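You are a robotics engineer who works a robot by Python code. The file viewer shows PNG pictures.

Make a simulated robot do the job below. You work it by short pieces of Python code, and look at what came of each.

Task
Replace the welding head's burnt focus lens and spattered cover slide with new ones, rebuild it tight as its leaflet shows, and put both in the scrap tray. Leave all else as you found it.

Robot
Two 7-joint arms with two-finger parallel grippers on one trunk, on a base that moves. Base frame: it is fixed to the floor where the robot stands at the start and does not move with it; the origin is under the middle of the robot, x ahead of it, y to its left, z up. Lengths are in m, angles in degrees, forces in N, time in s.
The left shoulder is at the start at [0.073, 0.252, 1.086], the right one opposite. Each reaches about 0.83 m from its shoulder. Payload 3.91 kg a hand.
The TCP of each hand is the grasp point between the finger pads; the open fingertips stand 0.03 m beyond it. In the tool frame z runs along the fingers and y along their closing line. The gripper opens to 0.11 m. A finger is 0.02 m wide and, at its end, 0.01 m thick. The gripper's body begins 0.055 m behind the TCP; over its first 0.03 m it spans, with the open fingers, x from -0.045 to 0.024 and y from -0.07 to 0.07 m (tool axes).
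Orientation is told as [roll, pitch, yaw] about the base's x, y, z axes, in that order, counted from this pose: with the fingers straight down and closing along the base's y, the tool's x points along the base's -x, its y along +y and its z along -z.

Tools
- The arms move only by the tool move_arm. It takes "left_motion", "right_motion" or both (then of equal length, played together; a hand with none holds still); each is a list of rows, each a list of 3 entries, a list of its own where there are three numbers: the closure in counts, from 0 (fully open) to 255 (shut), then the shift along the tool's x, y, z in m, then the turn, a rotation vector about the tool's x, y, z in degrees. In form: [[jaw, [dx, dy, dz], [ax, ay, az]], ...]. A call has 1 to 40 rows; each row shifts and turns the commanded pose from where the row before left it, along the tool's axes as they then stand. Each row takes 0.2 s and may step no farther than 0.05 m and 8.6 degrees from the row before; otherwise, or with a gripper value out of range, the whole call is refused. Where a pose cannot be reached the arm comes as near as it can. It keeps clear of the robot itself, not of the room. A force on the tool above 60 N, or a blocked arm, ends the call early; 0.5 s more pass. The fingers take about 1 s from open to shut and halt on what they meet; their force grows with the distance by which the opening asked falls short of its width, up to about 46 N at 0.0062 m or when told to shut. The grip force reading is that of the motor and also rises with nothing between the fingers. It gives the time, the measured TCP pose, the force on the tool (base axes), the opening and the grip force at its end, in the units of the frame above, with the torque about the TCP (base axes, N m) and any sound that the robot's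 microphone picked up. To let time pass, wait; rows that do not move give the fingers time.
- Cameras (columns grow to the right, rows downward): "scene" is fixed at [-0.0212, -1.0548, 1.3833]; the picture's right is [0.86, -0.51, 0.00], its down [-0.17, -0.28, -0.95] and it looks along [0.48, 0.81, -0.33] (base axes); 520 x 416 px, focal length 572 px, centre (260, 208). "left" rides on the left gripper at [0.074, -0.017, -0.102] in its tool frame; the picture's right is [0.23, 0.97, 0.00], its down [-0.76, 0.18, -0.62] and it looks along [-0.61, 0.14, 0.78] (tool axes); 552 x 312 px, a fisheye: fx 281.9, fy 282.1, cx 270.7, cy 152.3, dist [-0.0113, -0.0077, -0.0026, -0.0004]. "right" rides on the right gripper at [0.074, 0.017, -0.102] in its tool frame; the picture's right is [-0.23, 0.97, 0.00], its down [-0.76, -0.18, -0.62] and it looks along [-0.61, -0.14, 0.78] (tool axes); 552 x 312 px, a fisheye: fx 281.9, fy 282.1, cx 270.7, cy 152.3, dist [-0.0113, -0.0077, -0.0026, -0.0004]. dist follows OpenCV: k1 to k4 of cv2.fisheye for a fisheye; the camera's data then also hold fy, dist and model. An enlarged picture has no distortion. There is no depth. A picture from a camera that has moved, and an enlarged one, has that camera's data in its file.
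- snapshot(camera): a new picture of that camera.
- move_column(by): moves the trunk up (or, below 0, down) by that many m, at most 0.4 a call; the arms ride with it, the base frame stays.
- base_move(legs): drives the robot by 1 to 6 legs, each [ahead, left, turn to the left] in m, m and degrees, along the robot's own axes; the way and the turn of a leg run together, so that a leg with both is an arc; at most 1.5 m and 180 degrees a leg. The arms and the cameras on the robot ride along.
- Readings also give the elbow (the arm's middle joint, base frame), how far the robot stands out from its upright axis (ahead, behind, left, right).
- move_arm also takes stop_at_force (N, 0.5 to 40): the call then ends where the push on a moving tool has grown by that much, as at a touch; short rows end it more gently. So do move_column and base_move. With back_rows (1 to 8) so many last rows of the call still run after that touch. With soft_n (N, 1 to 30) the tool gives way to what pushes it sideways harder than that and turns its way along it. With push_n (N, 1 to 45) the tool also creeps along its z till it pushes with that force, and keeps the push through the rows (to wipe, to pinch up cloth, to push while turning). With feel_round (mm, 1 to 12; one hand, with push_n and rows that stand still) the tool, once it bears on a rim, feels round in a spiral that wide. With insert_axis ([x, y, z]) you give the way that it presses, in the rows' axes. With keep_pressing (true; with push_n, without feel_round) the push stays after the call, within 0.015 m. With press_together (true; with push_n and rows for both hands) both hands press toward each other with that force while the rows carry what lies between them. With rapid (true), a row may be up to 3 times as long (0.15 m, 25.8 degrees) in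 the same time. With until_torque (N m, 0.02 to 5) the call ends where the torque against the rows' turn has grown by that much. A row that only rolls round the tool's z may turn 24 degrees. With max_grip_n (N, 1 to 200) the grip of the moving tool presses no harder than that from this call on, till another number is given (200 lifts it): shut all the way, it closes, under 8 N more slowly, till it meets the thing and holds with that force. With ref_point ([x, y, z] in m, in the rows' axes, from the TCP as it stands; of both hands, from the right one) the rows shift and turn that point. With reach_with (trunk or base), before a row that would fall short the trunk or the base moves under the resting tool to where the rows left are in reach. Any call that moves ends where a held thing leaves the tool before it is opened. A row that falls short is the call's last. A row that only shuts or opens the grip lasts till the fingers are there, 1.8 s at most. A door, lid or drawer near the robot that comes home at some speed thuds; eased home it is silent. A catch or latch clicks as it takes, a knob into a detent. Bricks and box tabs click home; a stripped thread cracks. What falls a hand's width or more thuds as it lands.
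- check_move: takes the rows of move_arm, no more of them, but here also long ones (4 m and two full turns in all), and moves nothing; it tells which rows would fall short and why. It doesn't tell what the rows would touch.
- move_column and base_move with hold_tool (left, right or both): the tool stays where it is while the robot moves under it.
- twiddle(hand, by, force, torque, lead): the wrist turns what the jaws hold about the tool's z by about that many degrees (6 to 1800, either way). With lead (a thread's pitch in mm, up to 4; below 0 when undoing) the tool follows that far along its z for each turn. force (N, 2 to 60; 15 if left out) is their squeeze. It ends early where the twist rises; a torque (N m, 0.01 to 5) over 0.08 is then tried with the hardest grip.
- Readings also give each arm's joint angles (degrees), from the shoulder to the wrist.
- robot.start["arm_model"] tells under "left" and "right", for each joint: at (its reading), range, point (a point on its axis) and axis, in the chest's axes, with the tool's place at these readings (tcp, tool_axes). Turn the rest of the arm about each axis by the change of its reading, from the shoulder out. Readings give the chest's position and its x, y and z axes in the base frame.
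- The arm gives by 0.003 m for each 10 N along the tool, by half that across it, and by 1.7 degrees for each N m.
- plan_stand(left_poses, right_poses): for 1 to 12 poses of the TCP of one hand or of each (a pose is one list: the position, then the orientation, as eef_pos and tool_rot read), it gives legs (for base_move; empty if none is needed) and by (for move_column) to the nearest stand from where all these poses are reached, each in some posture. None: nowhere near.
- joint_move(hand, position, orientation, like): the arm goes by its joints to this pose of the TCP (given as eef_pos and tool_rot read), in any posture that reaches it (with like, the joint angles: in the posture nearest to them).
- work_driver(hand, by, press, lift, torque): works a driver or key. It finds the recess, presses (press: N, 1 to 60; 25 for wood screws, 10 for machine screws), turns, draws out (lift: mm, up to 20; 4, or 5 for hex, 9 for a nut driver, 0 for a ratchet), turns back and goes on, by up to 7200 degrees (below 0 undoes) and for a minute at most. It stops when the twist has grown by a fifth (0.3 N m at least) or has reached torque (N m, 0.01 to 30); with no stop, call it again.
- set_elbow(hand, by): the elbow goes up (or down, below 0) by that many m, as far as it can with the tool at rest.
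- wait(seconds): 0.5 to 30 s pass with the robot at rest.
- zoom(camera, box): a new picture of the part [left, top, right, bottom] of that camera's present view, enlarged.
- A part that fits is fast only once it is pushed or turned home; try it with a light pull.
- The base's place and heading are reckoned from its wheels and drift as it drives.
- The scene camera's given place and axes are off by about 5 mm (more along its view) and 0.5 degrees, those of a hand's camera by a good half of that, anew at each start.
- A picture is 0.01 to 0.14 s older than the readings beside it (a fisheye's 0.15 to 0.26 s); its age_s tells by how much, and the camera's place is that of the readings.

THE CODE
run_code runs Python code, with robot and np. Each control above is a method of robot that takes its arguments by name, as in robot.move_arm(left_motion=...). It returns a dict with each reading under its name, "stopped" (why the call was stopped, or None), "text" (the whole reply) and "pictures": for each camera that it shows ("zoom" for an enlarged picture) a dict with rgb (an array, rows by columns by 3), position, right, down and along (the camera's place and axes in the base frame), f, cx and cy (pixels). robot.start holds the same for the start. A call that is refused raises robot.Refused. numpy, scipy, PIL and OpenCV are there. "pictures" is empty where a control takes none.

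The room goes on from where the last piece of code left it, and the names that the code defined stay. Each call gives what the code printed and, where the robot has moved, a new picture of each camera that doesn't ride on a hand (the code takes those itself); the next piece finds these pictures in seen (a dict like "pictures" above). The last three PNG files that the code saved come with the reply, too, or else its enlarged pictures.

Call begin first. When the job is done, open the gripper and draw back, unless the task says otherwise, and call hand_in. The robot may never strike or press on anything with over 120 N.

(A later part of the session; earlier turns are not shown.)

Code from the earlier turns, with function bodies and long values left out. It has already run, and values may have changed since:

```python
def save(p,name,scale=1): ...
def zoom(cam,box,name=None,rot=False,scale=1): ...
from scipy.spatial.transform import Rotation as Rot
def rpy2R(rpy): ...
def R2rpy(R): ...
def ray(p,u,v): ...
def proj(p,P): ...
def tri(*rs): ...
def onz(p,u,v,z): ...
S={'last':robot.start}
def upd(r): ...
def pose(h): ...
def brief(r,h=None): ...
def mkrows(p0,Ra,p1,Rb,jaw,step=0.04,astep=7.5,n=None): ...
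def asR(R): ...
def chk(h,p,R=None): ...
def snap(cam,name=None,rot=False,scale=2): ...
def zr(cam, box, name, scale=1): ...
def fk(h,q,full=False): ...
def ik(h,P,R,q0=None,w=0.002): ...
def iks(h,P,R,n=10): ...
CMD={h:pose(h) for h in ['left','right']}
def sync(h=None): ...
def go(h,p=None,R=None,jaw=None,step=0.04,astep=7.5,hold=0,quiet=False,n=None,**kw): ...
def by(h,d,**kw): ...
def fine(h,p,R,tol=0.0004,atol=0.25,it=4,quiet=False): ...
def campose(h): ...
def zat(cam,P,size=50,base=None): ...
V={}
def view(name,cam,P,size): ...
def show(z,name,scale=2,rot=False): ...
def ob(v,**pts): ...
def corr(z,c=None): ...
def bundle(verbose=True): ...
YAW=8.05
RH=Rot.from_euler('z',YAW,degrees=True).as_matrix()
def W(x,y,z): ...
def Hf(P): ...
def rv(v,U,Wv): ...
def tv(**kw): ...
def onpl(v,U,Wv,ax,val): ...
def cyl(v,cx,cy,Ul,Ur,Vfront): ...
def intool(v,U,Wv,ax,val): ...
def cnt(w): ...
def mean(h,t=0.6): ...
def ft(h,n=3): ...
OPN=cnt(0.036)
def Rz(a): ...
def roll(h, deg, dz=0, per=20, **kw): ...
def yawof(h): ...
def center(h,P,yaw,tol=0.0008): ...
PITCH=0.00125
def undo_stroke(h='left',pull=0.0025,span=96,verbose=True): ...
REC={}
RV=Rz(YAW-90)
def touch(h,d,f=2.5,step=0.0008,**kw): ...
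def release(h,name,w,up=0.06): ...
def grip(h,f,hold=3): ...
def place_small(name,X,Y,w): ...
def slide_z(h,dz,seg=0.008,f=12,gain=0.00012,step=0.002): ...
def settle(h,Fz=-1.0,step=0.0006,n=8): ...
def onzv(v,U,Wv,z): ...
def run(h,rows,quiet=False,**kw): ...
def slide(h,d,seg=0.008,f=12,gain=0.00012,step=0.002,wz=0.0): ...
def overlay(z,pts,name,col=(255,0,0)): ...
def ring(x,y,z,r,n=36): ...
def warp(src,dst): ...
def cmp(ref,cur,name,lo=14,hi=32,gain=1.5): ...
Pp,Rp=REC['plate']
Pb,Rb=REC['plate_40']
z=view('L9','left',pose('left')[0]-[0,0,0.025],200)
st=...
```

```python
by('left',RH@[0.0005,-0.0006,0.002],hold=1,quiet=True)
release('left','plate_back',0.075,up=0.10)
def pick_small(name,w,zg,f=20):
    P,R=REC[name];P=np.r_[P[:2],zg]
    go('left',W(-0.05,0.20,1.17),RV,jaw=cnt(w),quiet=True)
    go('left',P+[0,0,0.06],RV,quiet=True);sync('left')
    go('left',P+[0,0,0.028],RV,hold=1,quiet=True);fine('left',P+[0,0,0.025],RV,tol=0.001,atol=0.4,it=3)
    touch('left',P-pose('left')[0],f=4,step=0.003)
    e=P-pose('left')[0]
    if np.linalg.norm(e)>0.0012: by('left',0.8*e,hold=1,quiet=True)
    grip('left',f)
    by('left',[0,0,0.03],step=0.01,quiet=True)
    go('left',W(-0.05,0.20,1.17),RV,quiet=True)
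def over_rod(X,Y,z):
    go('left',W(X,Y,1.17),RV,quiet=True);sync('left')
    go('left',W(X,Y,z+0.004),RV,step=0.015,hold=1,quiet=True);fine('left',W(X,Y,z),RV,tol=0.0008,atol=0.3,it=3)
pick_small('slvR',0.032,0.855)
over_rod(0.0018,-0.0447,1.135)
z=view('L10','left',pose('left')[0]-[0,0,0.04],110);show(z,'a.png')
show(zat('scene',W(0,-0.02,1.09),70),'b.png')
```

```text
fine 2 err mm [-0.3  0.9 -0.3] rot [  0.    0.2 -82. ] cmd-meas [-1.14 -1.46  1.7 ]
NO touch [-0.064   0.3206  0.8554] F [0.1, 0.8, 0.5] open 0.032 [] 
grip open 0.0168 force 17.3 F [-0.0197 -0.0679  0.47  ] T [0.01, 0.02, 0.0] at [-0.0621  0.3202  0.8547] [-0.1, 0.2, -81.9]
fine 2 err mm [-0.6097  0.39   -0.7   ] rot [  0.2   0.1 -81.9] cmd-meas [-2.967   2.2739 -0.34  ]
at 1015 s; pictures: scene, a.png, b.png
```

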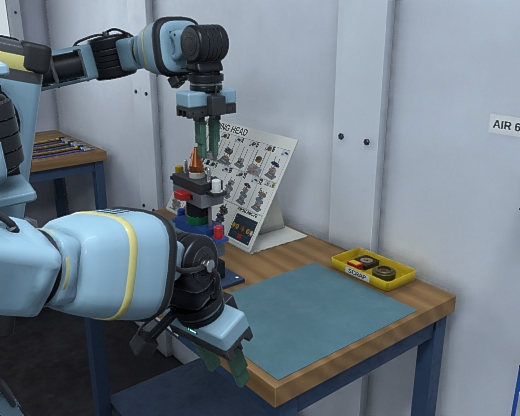

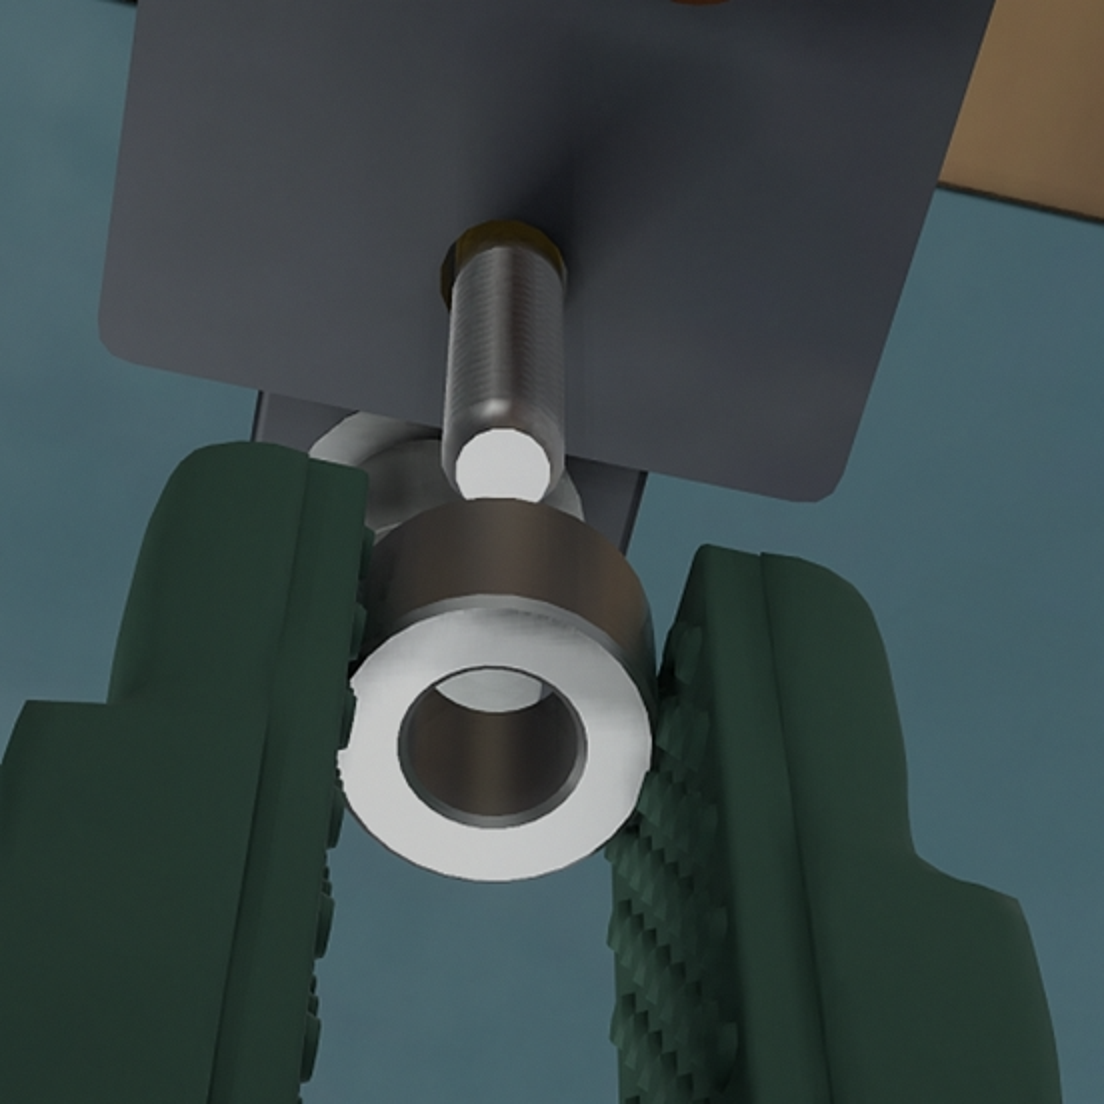

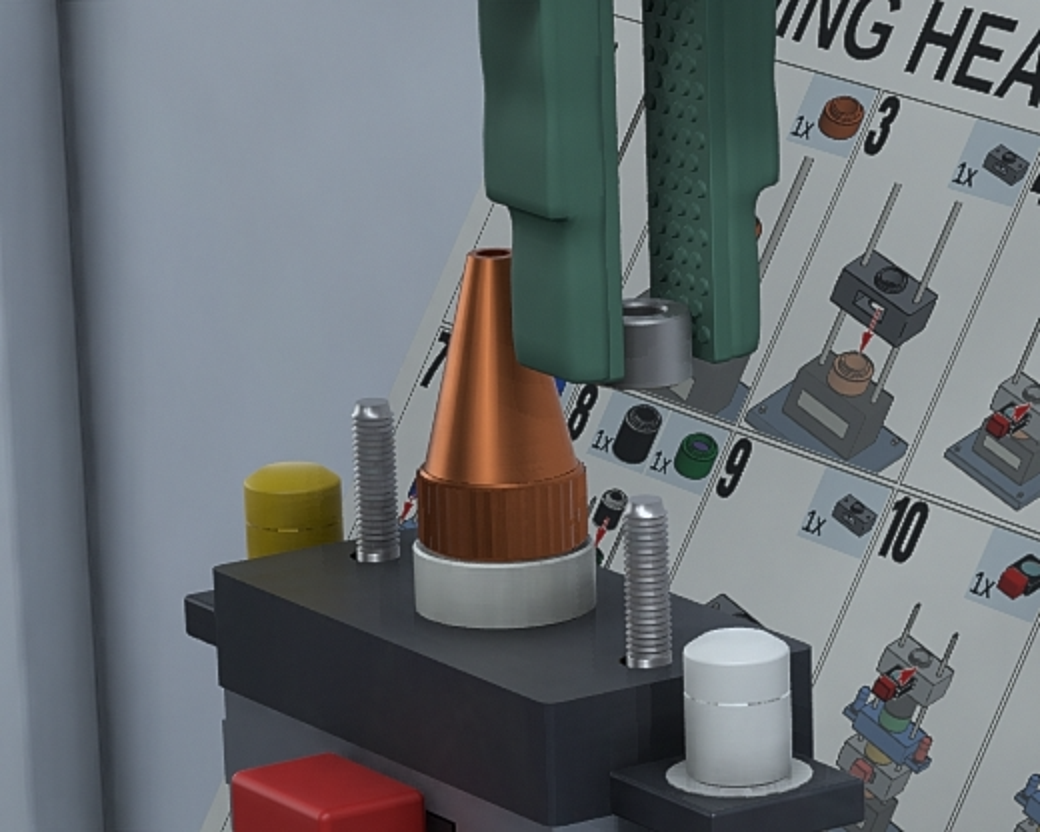

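```python
def offs(v,part,rod,dtop):
    zt=V[v]['tool'][0][2]-dtop
    a=onpl(v,*part,2,zt);b=onpl(v,*rod,2,1.081);print('part',a,'rod',b,'tcp',Hf(V[v]['tool'][0]),'move',(b-a)[:2]*1000);return np.r_[(b-a)[:2],0]
d=offs('L10',(492,746),(503,470),0.0212)
by('left',RH@d+[0,0,-0.014],step=0.005,hold=1,quiet=True);print(Hf(pose('left')[0]))
st=slide('left',[0,0,-0.012],f=4,seg=0.004,step=0.0008)
show(zat('scene',W(0,-0.02,1.09),70),'b.png')
```

```text
part [ 0.0014 -0.0452  1.1132] rod [ 0.0014 -0.0445  1.081 ] tcp [ 0.0011 -0.0443  1.1344] move [-0.0001  0.6864]
[ 0.0008 -0.0437  1.1215]
[ 0.0022 -0.0423  1.116 ] [0.2, 0.1, -82.0] F [-0.2  0.  -0.1] T [0.0, 0.04, -0.03] 0.0167  
[ 0.0019 -0.0433  1.113 ] [0.2, 0.1, -82.0] F [-0.1 -0.3 -0.3] T [0.03, -0.01, -0.02] 0.0167  
[-0.0009 -0.0442  1.1093] [0.2, 0.1, -82.0] F [ 0.2 -0.4 -0. ] T [0.0, -0.02, -0.03] 0.0167
at 1022 s; pictures: scene, b.png
```

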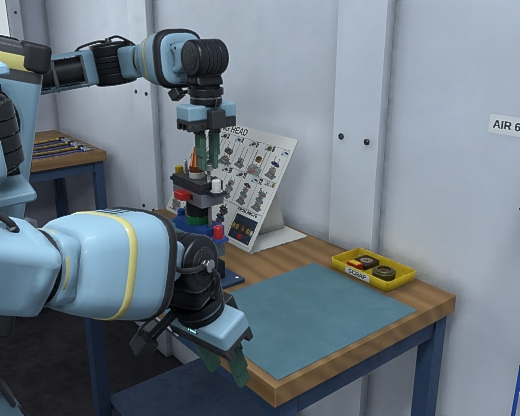

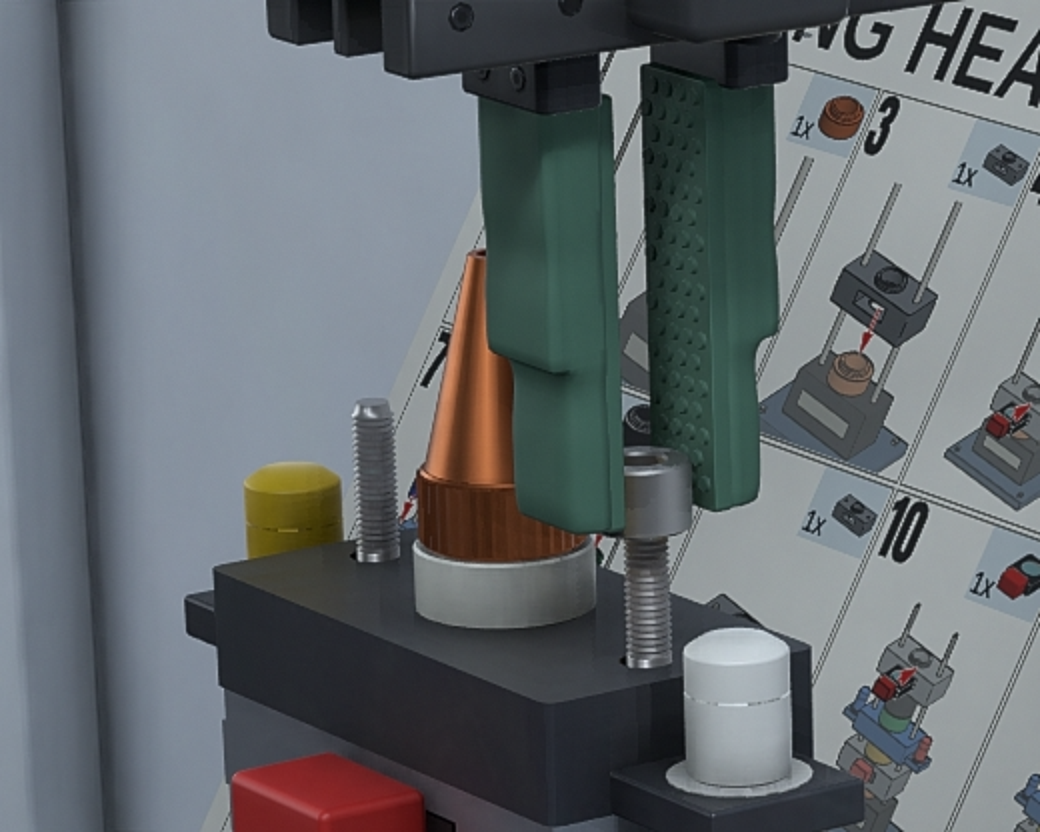

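```python
by('left',RH@[0.0007,0,0],quiet=True)
st=slide('left',[0,0,-0.018],f=5,seg=0.006,step=0.0015)
st=touch('left',[0,0,-0.010],f=4,step=0.0008)
assert pose('left')[0][2]<1.089
release('left','slvR_back',0.03,up=0.085)
pick_small('slvL',0.032,0.855)
over_rod(0.0008,0.0438,1.135)
z=view('L11','left',pose('left')[0]-[0,0,0.04],110);show(z,'a.png')
show(zat('scene',W(0,0.02,1.09),70),'b.png')
```

```text
[ 0.0017 -0.0434  1.1019] [0.2, 0.1, -82.0] F [-0.2 -0.3 -0.3] T [-0.04, -0.02, 0.01] 0.0167  
[-0.0001 -0.0434  1.0977] [0.2, 0.1, -82.0] F [ 1.3 -1.8 -0.2] T [-0.04, -0.02, 0.01] 0.0167  
[ 0.0023 -0.0434  1.0905] [0.2, 0.1, -82.0] F [-0.  -0.3 -0. ] T [-0.03, 0.01, 0.0] 0.0167  
touch [ 0.0016 -0.0441  1.0853] F [0.3, -0.1, 1.0] open 0.0167 [] 
fine 2 err mm [-1.8  0.   0.2] rot [  0.3   0.2 -82. ] cmd-meas [ 2.2   0.72 -0.08]
NO touch [-0.059   0.3901  0.8552] F [0.8, -0.5, 0.1] open 0.0317 [] 
grip open 0.0162 force 17.8 F [ 0.4357 -0.0616  0.12  ] T [0.02, 0.01, 0.01] at [-0.0594  0.3904  0.8551] [0.2, 0.2, -82.1]
fine 2 err mm [-0.4263  0.0021  0.    ] rot [  0.1  -0.1 -82.1] cmd-meas [ 0.9693 -0.2472  1.76  ]
at 1053 s; pictures: scene, a.png, b.png
```

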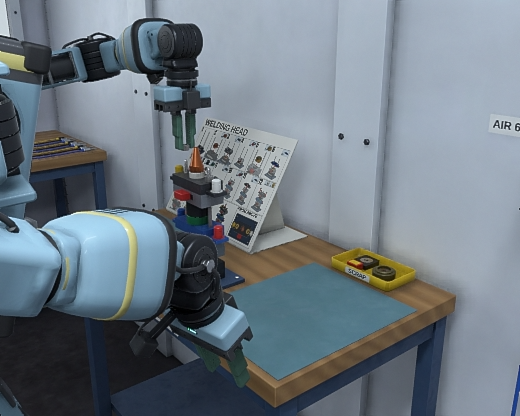

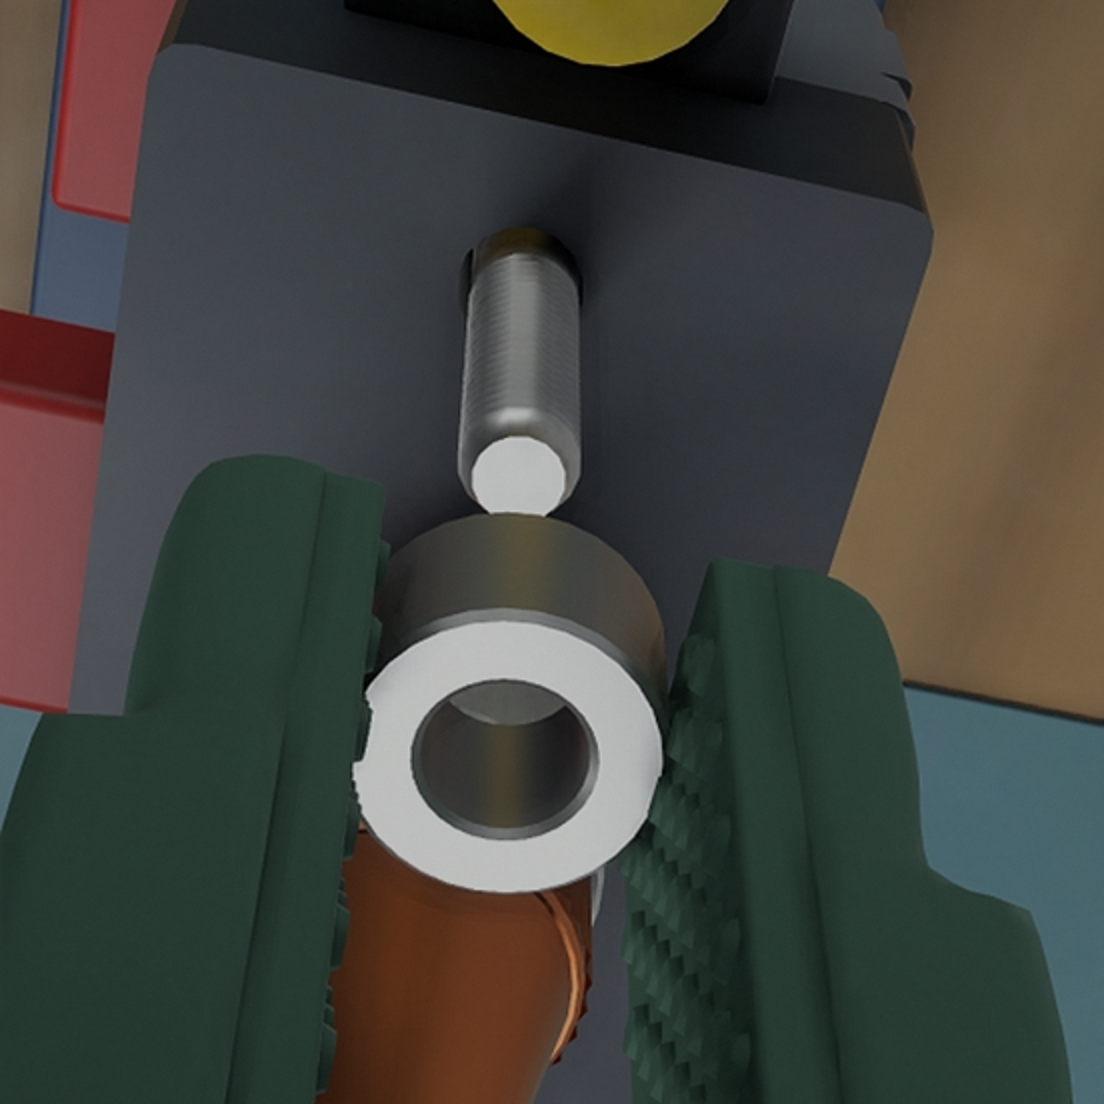

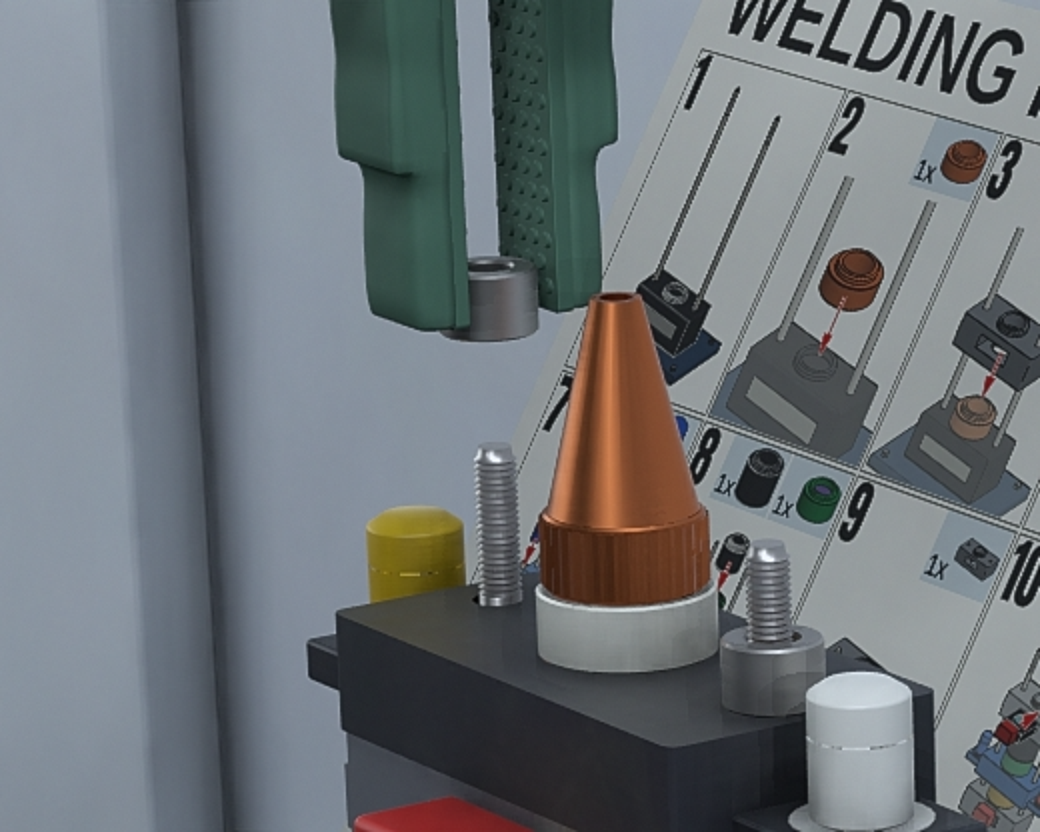

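```python
d=offs('L11',(505,759),(519,479),0.0216)
by('left',RH@d+[0,0,-0.015],step=0.005,hold=1,quiet=True);print(Hf(pose('left')[0]))
st=slide('left',[0,0,-0.012],f=4,seg=0.004,step=0.0008); assert st is None
st=slide('left',[0,0,-0.018],f=5,seg=0.006,step=0.0015); assert st is None
st=touch('left',[0,0,-0.010],f=4,step=0.0008)
assert pose('left')[0][2]<1.089
release('left','slvL_back',0.03,up=0.085)
pick_small('nutR',0.042,0.8545,f=25)
over_rod(0.0015,-0.0442,1.142)
z=view('L12','left',pose('left')[0]-[0,0,0.04],110);show(z,'a.png')
show(zat('scene',W(0,-0.02,1.09),70),'b.png')
```

```text
part [0.0015 0.0419 1.1134] rod [0.0016 0.043  1.081 ] tcp [0.0004 0.044  1.135 ] move [0.0951 1.0326]
[0.0003 0.0452 1.1203]
[-0.0002  0.0461  1.1161] [0.0, -0.2, -82.1] F [ 0.3 -0.1 -0.3] T [0.0, 0.01, 0.0] 0.0162  
[0.0004 0.0444 1.1114] [0.0, -0.2, -82.1] F [ 0.2 -0.1 -0.2] T [-0.01, 0.01, -0.01] 0.0162  
[0.0011 0.0455 1.1084] [0.0, -0.2, -82.1] F [ 0.5 -0.5  0.4] T [-0.02, -0.02, 0.02] 0.0162  
[-0.0004  0.0435  1.1003] [0.1, -0.2, -82.1] F [ 0.8  0.4 -0.1] T [-0.01, 0.0, -0.01] 0.0162  
[0.0009 0.046  1.095 ] [0.0, -0.2, -82.1] F [ 0.  -0.1 -0.2] T [0.0, 0.0, 0.03] 0.0162  
[-0.0009  0.0449  1.089 ] [0.1, -0.2, -82.1] F [ 0.7 -0.5 -0.2] T [-0.01, 0.03, 0.02] 0.0162  
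touch [0.0002 0.0455 1.0858] F [0.6, -0.6, -0.2] open 0.0162 [] 
fine 2 err mm [-0.9 -0.5  1.2] rot [  0.3  -0.3 -81.9] cmd-meas [-0.14 -0.38 -0.68]
NO touch [-0.0568  0.2491  0.8544] F [-0.2, -0.6, 0.3] open 0.0414 [] 
grip open 0.0254 force 22.3 F [0.6913 0.1749 0.36  ] T [0.01, -0.01, 0.03] at [-0.0579  0.2497  0.8545] [0.2, -0.2, -81.9]
fine 2 err mm [ 1.1574 -1.263  -1.7   ] rot [  0.1   0.1 -82. ] cmd-meas [ 0.625   1.1743 -0.54  ]
at 1090 s; pictures: scene, a.png, b.png
```

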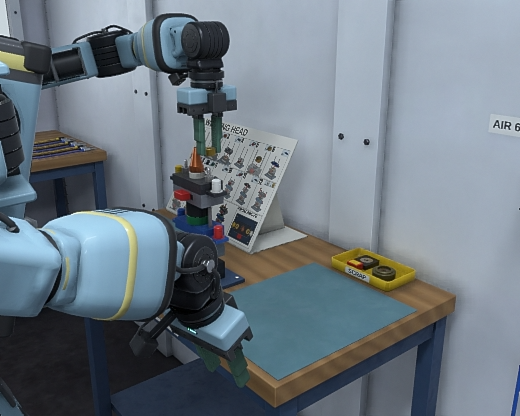

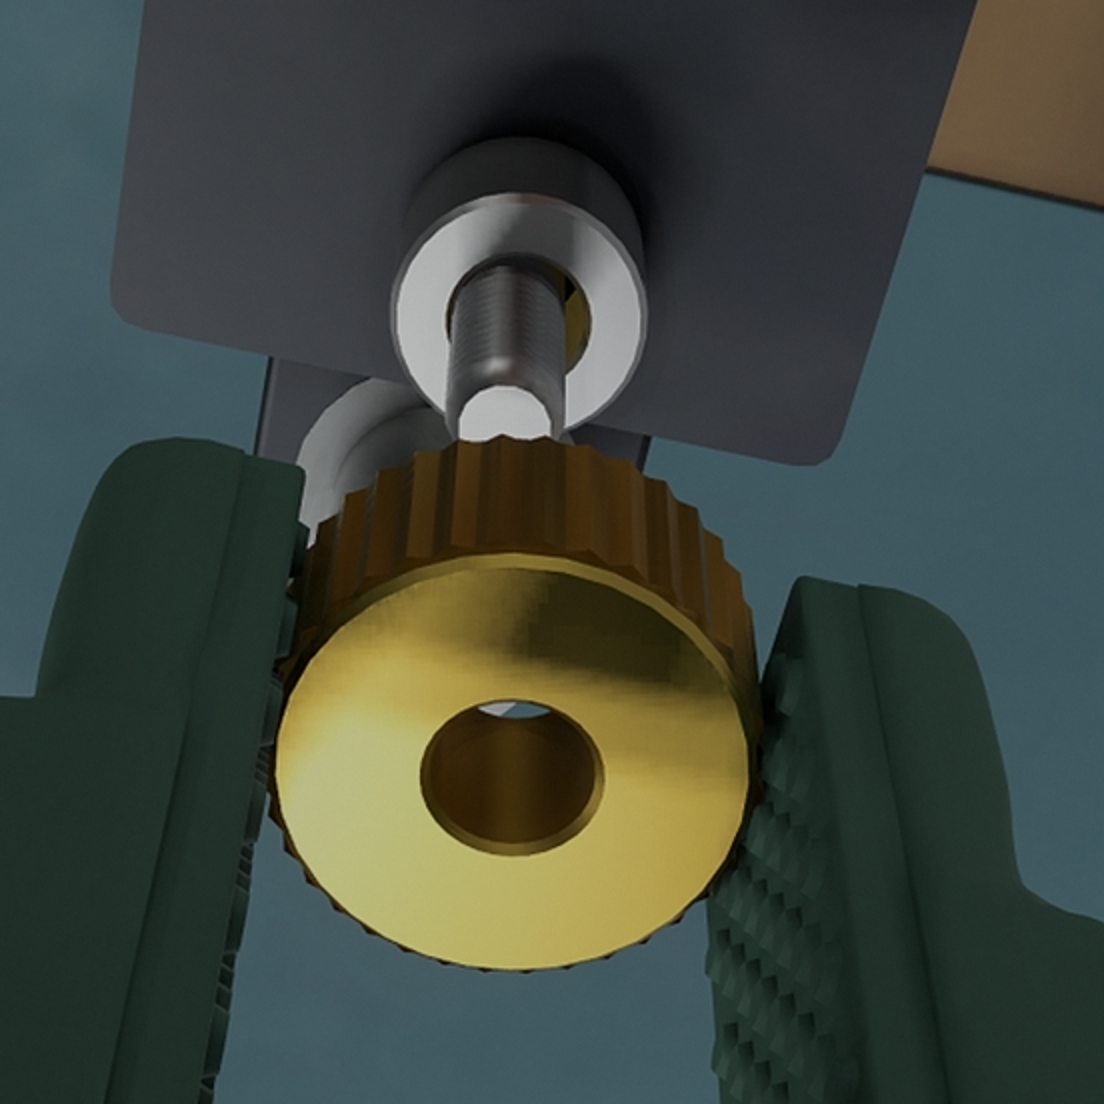

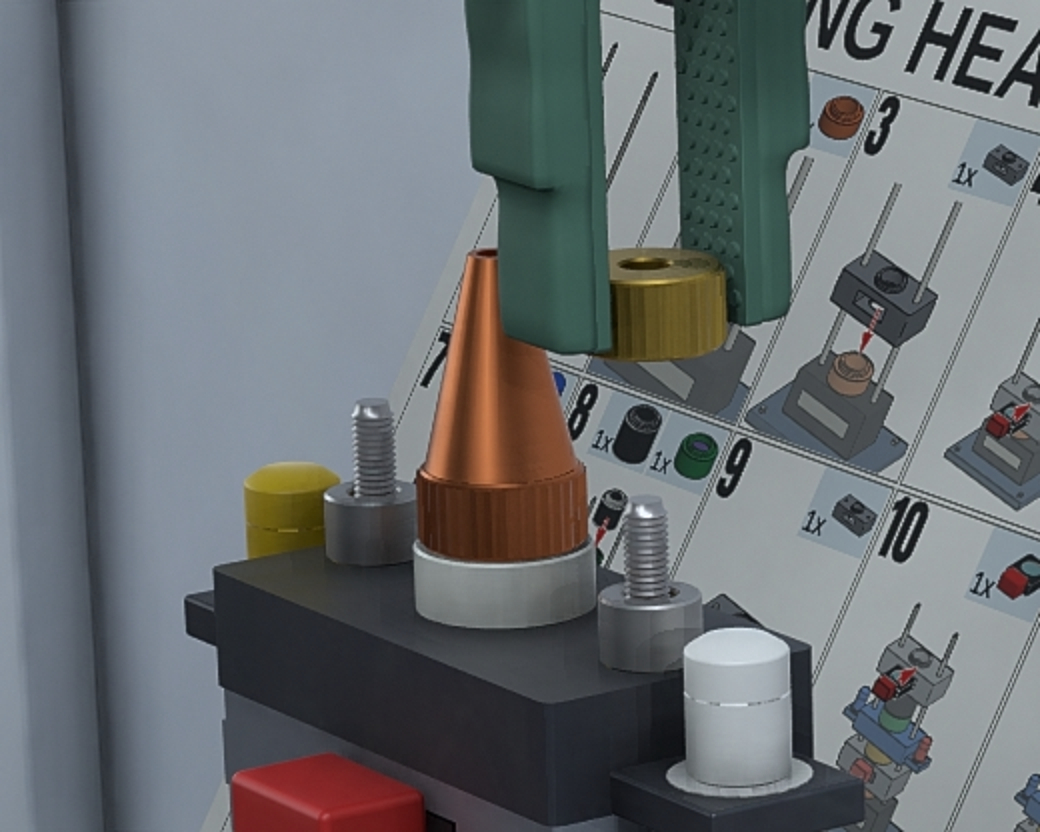

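```python
d=offs('L12',(512,777),(504,427),0.0195)
by('left',RH@d+[0,0,-0.02],step=0.005,hold=1,quiet=True);print(Hf(pose('left')[0]))
st=slide('left',[0,0,-0.021],f=4,seg=0.0035,step=0.0008)
show(zat('scene',W(0,-0.02,1.09),70),'b.png')
```

```text
part [ 0.004  -0.0472  1.1208] rod [ 0.0025 -0.0457  1.081 ] tcp [ 0.0024 -0.0455  1.1403] move [-1.4579  1.5547]
[ 0.0014 -0.0432  1.1202]
[ 0.0033 -0.0436  1.1176] [0.1, 0.1, -82.0] F [ 0.4 -0.  -0.7] T [0.0, 0.02, -0.03] 0.0254  
[ 0.0014 -0.0434  1.1133] [0.1, 0.1, -82.0] F [-0.1  0.3 -0.6] T [-0.01, -0.02, 0.0] 0.0254  
[ 0.001  -0.0438  1.1101] [0.3, 0.0, -82.0] F [ 1.8 -1.   0.4] T [-0.02, -0.1, -0.03] 0.0254  
[ 0.002  -0.0444  1.1074] [0.1, 0.0, -82.0] F [-0.4 -1.8  0.1] T [-0.07, -0.01, -0.03] 0.0254  
[ 0.002  -0.0447  1.1042] [0.3, 0.0, -82.0] F [ 2.3 -2.   0.4] T [-0.04, -0.11, -0.02] 0.0254  
[ 0.0014 -0.0455  1.1007] [0.2, 0.0, -82.0] F [ 1.6 -2.7  0. ] T [-0.04, -0.07, 0.07] 0.0254 STOP
at 1103 s; pictures: scene, b.png
```

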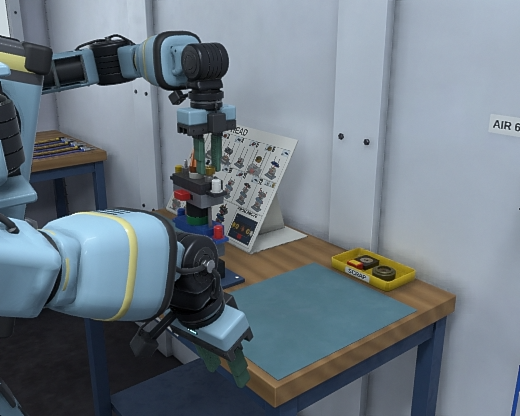

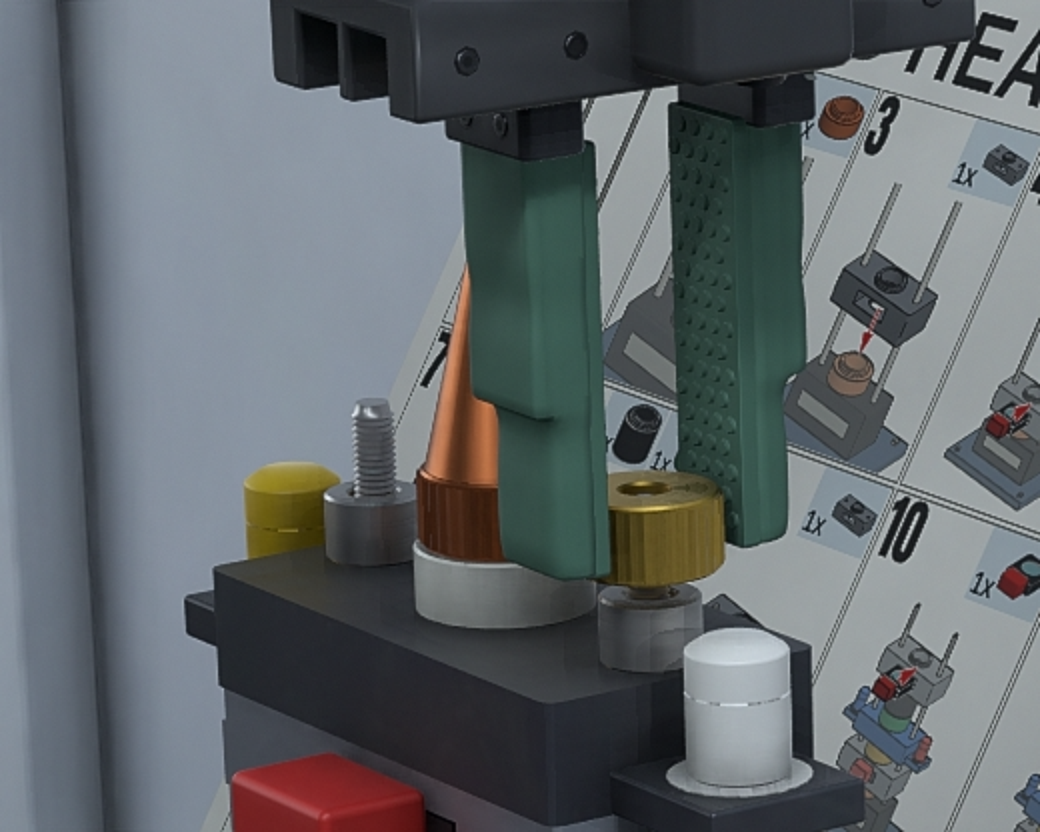

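```python
def lat(h,F,g=0.0001): by(h,[F[0]*g,F[1]*g,0],quiet=True)
lat('left',mean('left'))
roll('left',(YAW-90+48)-R2rpy(CMD['left'][1])[2],per=12)
F=mean('left');print(F,Hf(pose('left')[0]));lat('left',F)
def press_to(h,Fz,n=5):
    for i in range(n):
        F=mean(h,0.5)
        if Fz-1.5<F[2]<Fz+4: break
        by(h,[F[0]*0.00008,F[1]*0.00008,np.clip((F[2]-Fz)*0.0003,-0.001,0.001)],quiet=True)
    return F
print('press',press_to('left',4))
for i in range(4):
    r=roll('left',-24,dz=-PITCH*24/360,per=8,until_torque=0.3);print(r['left_tool_rot'],r['left_force'],r['left_ft_torque'],Hf(r['left_eef_pos']),r['stopped'])
    if r['stopped']:break
F=mean('left');z0=pose('left')[0][2];up=0.0022+max(0,F[2])*0.0003
by('left',[0,0,up],hold=2,quiet=True);F1=mean('left');print('pull',F,F1,(pose('left')[0][2]-z0)*1000)
by('left',[0,0,-up],hold=1,quiet=True)
show(zat('scene',W(0,-0.02,1.09),70),'b.png')
```

```text
[-2.84 -1.63 -0.21] [ 0.0008 -0.0435  1.102 ]
press [-2.35  1.12  4.09]
[0.0, 0.0, -57.2] [0.3, 2.1, 3.9] [0.01, 0.12, 0.07] [ 0.0009 -0.0432  1.1019] None
[0.0, -0.2, -81.1] [-0.4, 0.8, 3.3] [0.03, 0.1, 0.04] [ 0.0005 -0.0436  1.1012] None
[0.2, 0.0, -105.3] [3.9, 1.0, 4.2] [0.01, 0.03, 0.04] [ 0.0008 -0.0438  1.1011] None
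[0.2, 0.2, -129.6] [1.9, 2.0, 2.6] [0.0, 0.0, 0.04] [ 0.0021 -0.0431  1.1008] None
pull [1.47 2.3  2.45] [ 3.34  0.89 -4.58] 0.0
at 1115 s; pictures: scene, b.png
```

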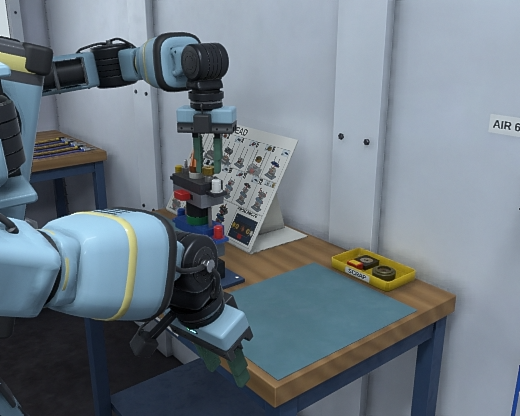

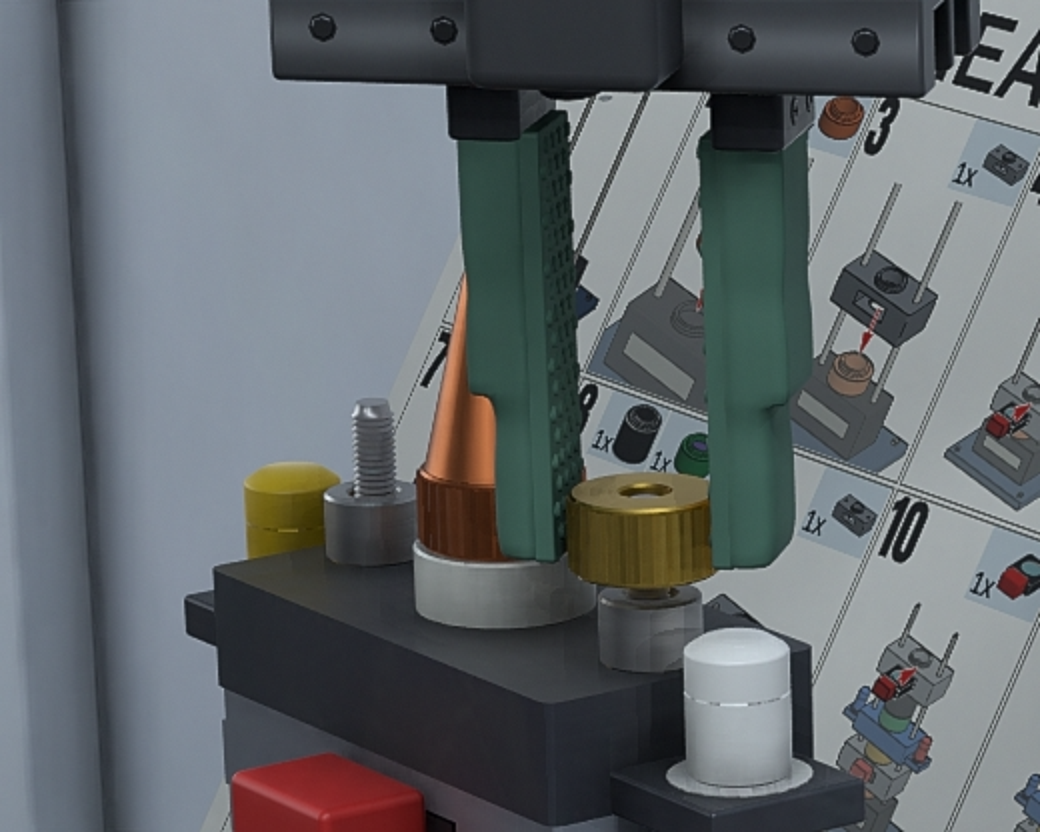

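```python
def do_stroke(h='left',span=96,tq=0.14,gripn=25,zt=1.0992,per=12):
    go(h,jaw=OPN,hold=1,quiet=True)
    roll(h,(YAW-90+span/2)-R2rpy(CMD[h][1])[2],per=24,dz=0.4*np.clip(zt-pose(h)[0][2],-0.002,0.002)+PITCH*span/360)
    go(h,jaw=255,hold=1,max_grip_n=gripn,quiet=True)
    Fa=mean(h,0.5);lat(h,Fa)
    r=roll(h,-span,dz=-PITCH*span/360,per=per,until_torque=tq)
    F=mean(h,0.5)
    print('pos',Hf(pose(h)[0]),'yaw',r[h+'_tool_rot'][2],'Fa',Fa,'F',F,'Tz',r[h+'_ft_torque'][2],S['last'][h+'_ft_torque'][2],'open',S['last'][h+'_opening'])
    lat(h,F,0.00005)
    return r['stopped']
NS=1
for i in range(18):
    NS+=1
    st=do_stroke()
    if st or abs(S['last']['left_ft_torque'][2])>0.14: print(st);break
print(NS)
cmp(V['S1'],zoom('scene',[155,140,245,225]),'b.png',gain=1.2)
```

```text
pos [ 0.0007 -0.0447  1.0987] yaw -130.0 Fa [-0.02  0.02 -0.08] F [ 2.72 -1.62  1.51] Tz 0.04 0.01 open 0.0261
pos [ 0.0023 -0.0437  1.0982] yaw -130.1 Fa [-0.21  0.62 -0.08] F [ 1.73  1.89 -0.1 ] Tz 0.06 -0.02 open 0.0254
pos [ 0.0017 -0.0449  1.0988] yaw -129.8 Fa [ 0.14 -0.37 -0.34] F [2.9  0.58 0.33] Tz 0.05 0.01 open 0.0255
pos [ 0.0016 -0.0442  1.0984] yaw -130.2 Fa [ 0.06  0.08 -0.31] F [ 1.71 -1.68  0.15] Tz 0.0 0.02 open 0.026
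pos [ 0.0022 -0.0441  1.0999] yaw -130.1 Fa [-0.08 -0.46  0.26] F [ 1.92 -1.12 -0.09] Tz 0.0 -0.04 open 0.0263
pos [ 0.0014 -0.0446  1.0982] yaw -129.9 Fa [0.13 0.13 0.23] F [ 3.57 -0.02  0.46] Tz 0.01 0.05 open 0.0258
pos [ 0.0011 -0.0442  1.0992] yaw -130.0 Fa [ 0.01 -0.23  0.04] F [1.41 2.37 0.02] Tz -0.01 0.01 open 0.0255
pos [ 0.0015 -0.044   1.1019] yaw -130.0 Fa [-0.23 -0.32 -0.03] F [ 1.26 -0.12  2.57] Tz 0.01 0.0 open 0.0256
pos [ 0.0016 -0.0448  1.1002] yaw -129.9 Fa [-0.38 -0.24 -0.2 ] F [-0.58 -0.18  0.16] Tz -0.01 0.0 open 0.026
pos [ 0.0015 -0.0449  1.1003] yaw -129.7 Fa [ 0.26  0.18 -0.19] F [ 0.17 -0.56  0.09] Tz 0.03 -0.08 open 0.0262
pos [ 0.0004 -0.0448  1.1   ] yaw -130.2 Fa [-1.36 -2.45 -0.37] F [-1.38 -1.84  0.05] Tz 0.01 0.02 open 0.0258
pos [ 0.0026 -0.0441  1.1   ] yaw -129.9 Fa [0.5  0.01 0.13] F [ 1.75  4.62 -0.21] Tz 0.04 -0.02 open 0.0255
pos [ 0.0022 -0.0447  1.0999] yaw -130.0 Fa [ 0.39  0.12 -0.07] F [-0.58 -0.36 -0.02] Tz 0.04 -0.04 open 0.0256
pos [ 0.0017 -0.0449  1.0995] yaw -129.9 Fa [0.05 0.13 0.12] F [-0.39 -0.06 -1.49] Tz 0.01 -0.01 open 0.0256
pos [ 0.0012 -0.0459  1.1008] yaw -129.9 Fa [-0.18  0.    0.11] F [ 0.22 -0.08  0.04] Tz 0.06 0.0 open 0.0255
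pos [ 0.0023 -0.0453  1.099 ] yaw -129.5 Fa [ 0.33  0.02 -0.01] F [-0.05  0.07  0.1 ] Tz 0.08 0.01 open 0.0252
left pos [ 0.4539 -0.0254  1.1002] rot [-0.2, -0.2, -81.9] F [0.9, 0.3, 1.0] T [-0.04, -0.01, -0.04] open 0.0256 grip 22.4 J [108.9, 7.7, -85.6, 85.0, 94.4, -95.2, -4.1]
STOPPED stopped in row 5 (left hand): the torque grew by the amount asked; the commanded pose is now the measured one
  >> left joints allow a turn about the tool's z of: [160.0, -180.0] | stopped in row 5 (left hand): the torque grew by the amount asked; the commanded pose is now the measured one
pos [ 0.0016 -0.0437  1.1001] yaw -81.9 Fa [-1.39 -2.46  0.15] F [-0.27 -0.01 -0.08] Tz -0.04 -0.03 open 0.0256
stopped in row 5 (left hand): the torque grew by the amount asked; the commanded pose is now the measured one
18
at 1238 s; pictures: scene, b.png
```

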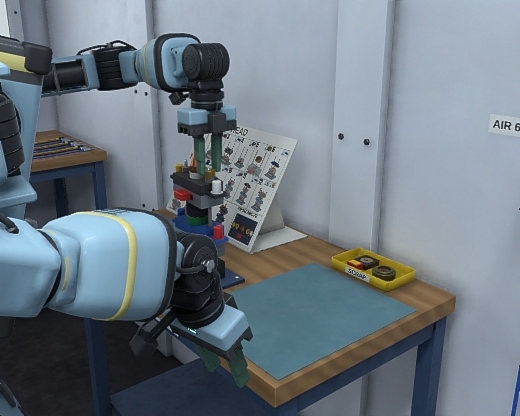

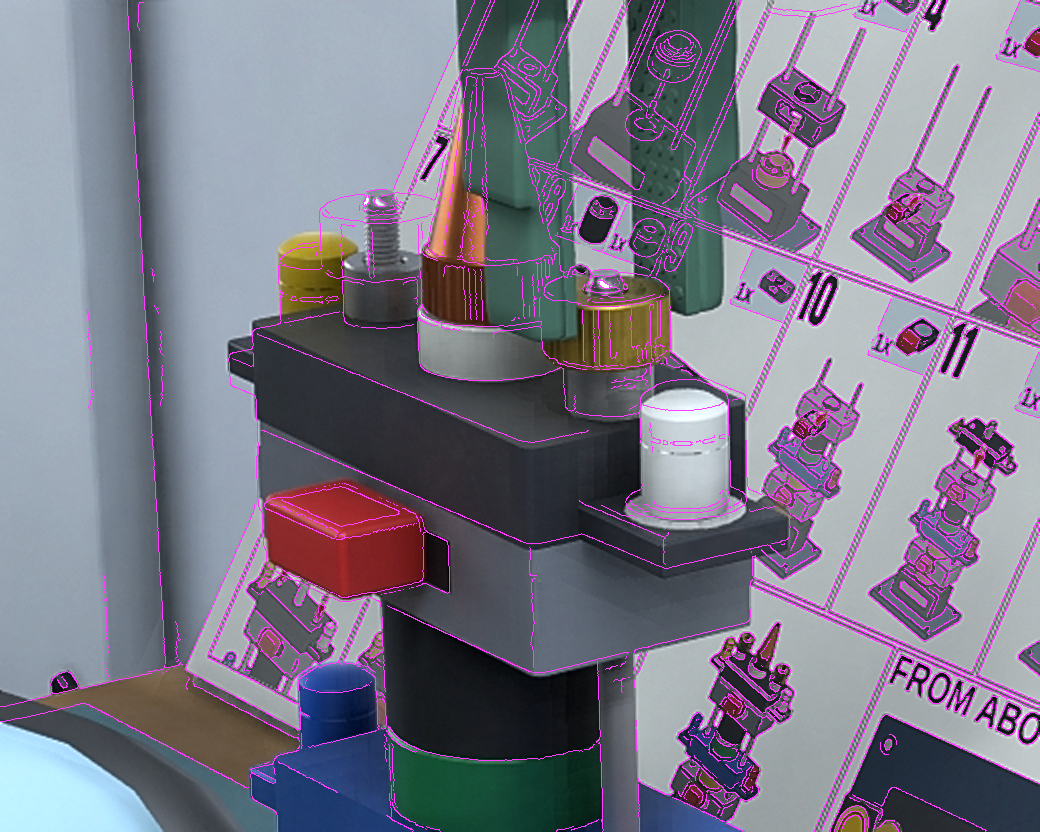

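```python
def back_stroke(h='left',span=96,gripn=25):
    go(h,jaw=OPN,hold=1,quiet=True)
    roll(h,(YAW-90-span/2)-R2rpy(CMD[h][1])[2],per=24)
    go(h,jaw=255,hold=1,max_grip_n=gripn,quiet=True)
    Fa=mean(h,0.5);lat(h,Fa)
    r=roll(h,span,dz=PITCH*span/360,per=12,until_torque=0.8)
    print('pos',Hf(pose(h)[0]),'F',mean(h,0.5),'Tz',r[h+'_ft_torque'][2])
for i in range(2): back_stroke()
go('left',jaw=OPN,hold=1,quiet=True);roll('left',-48)
cmp(V['S1'],zoom('scene',[155,140,245,225]),'a.png',gain=1.2)
back_stroke()
go('left',jaw=OPN,hold=1,quiet=True);roll('left',-48)
cmp(V['S1'],zoom('scene',[155,140,245,225]),'b.png',gain=1.2)
cmp(V['S2'],zoom('scene',[155,215,245,300]),'c.png',gain=1.2)
```

```text
pos [ 0.0016 -0.0435  1.101 ] F [-0.22 -0.22  0.16] Tz -0.06
pos [ 0.0021 -0.0431  1.1013] F [-2.37  1.35 -0.15] Tz -0.04
pos [ 0.0017 -0.0438  1.1001] F [0.43 0.15 0.43] Tz -0.03
at 1260 s; pictures: scene, a.png, b.png, c.png
```

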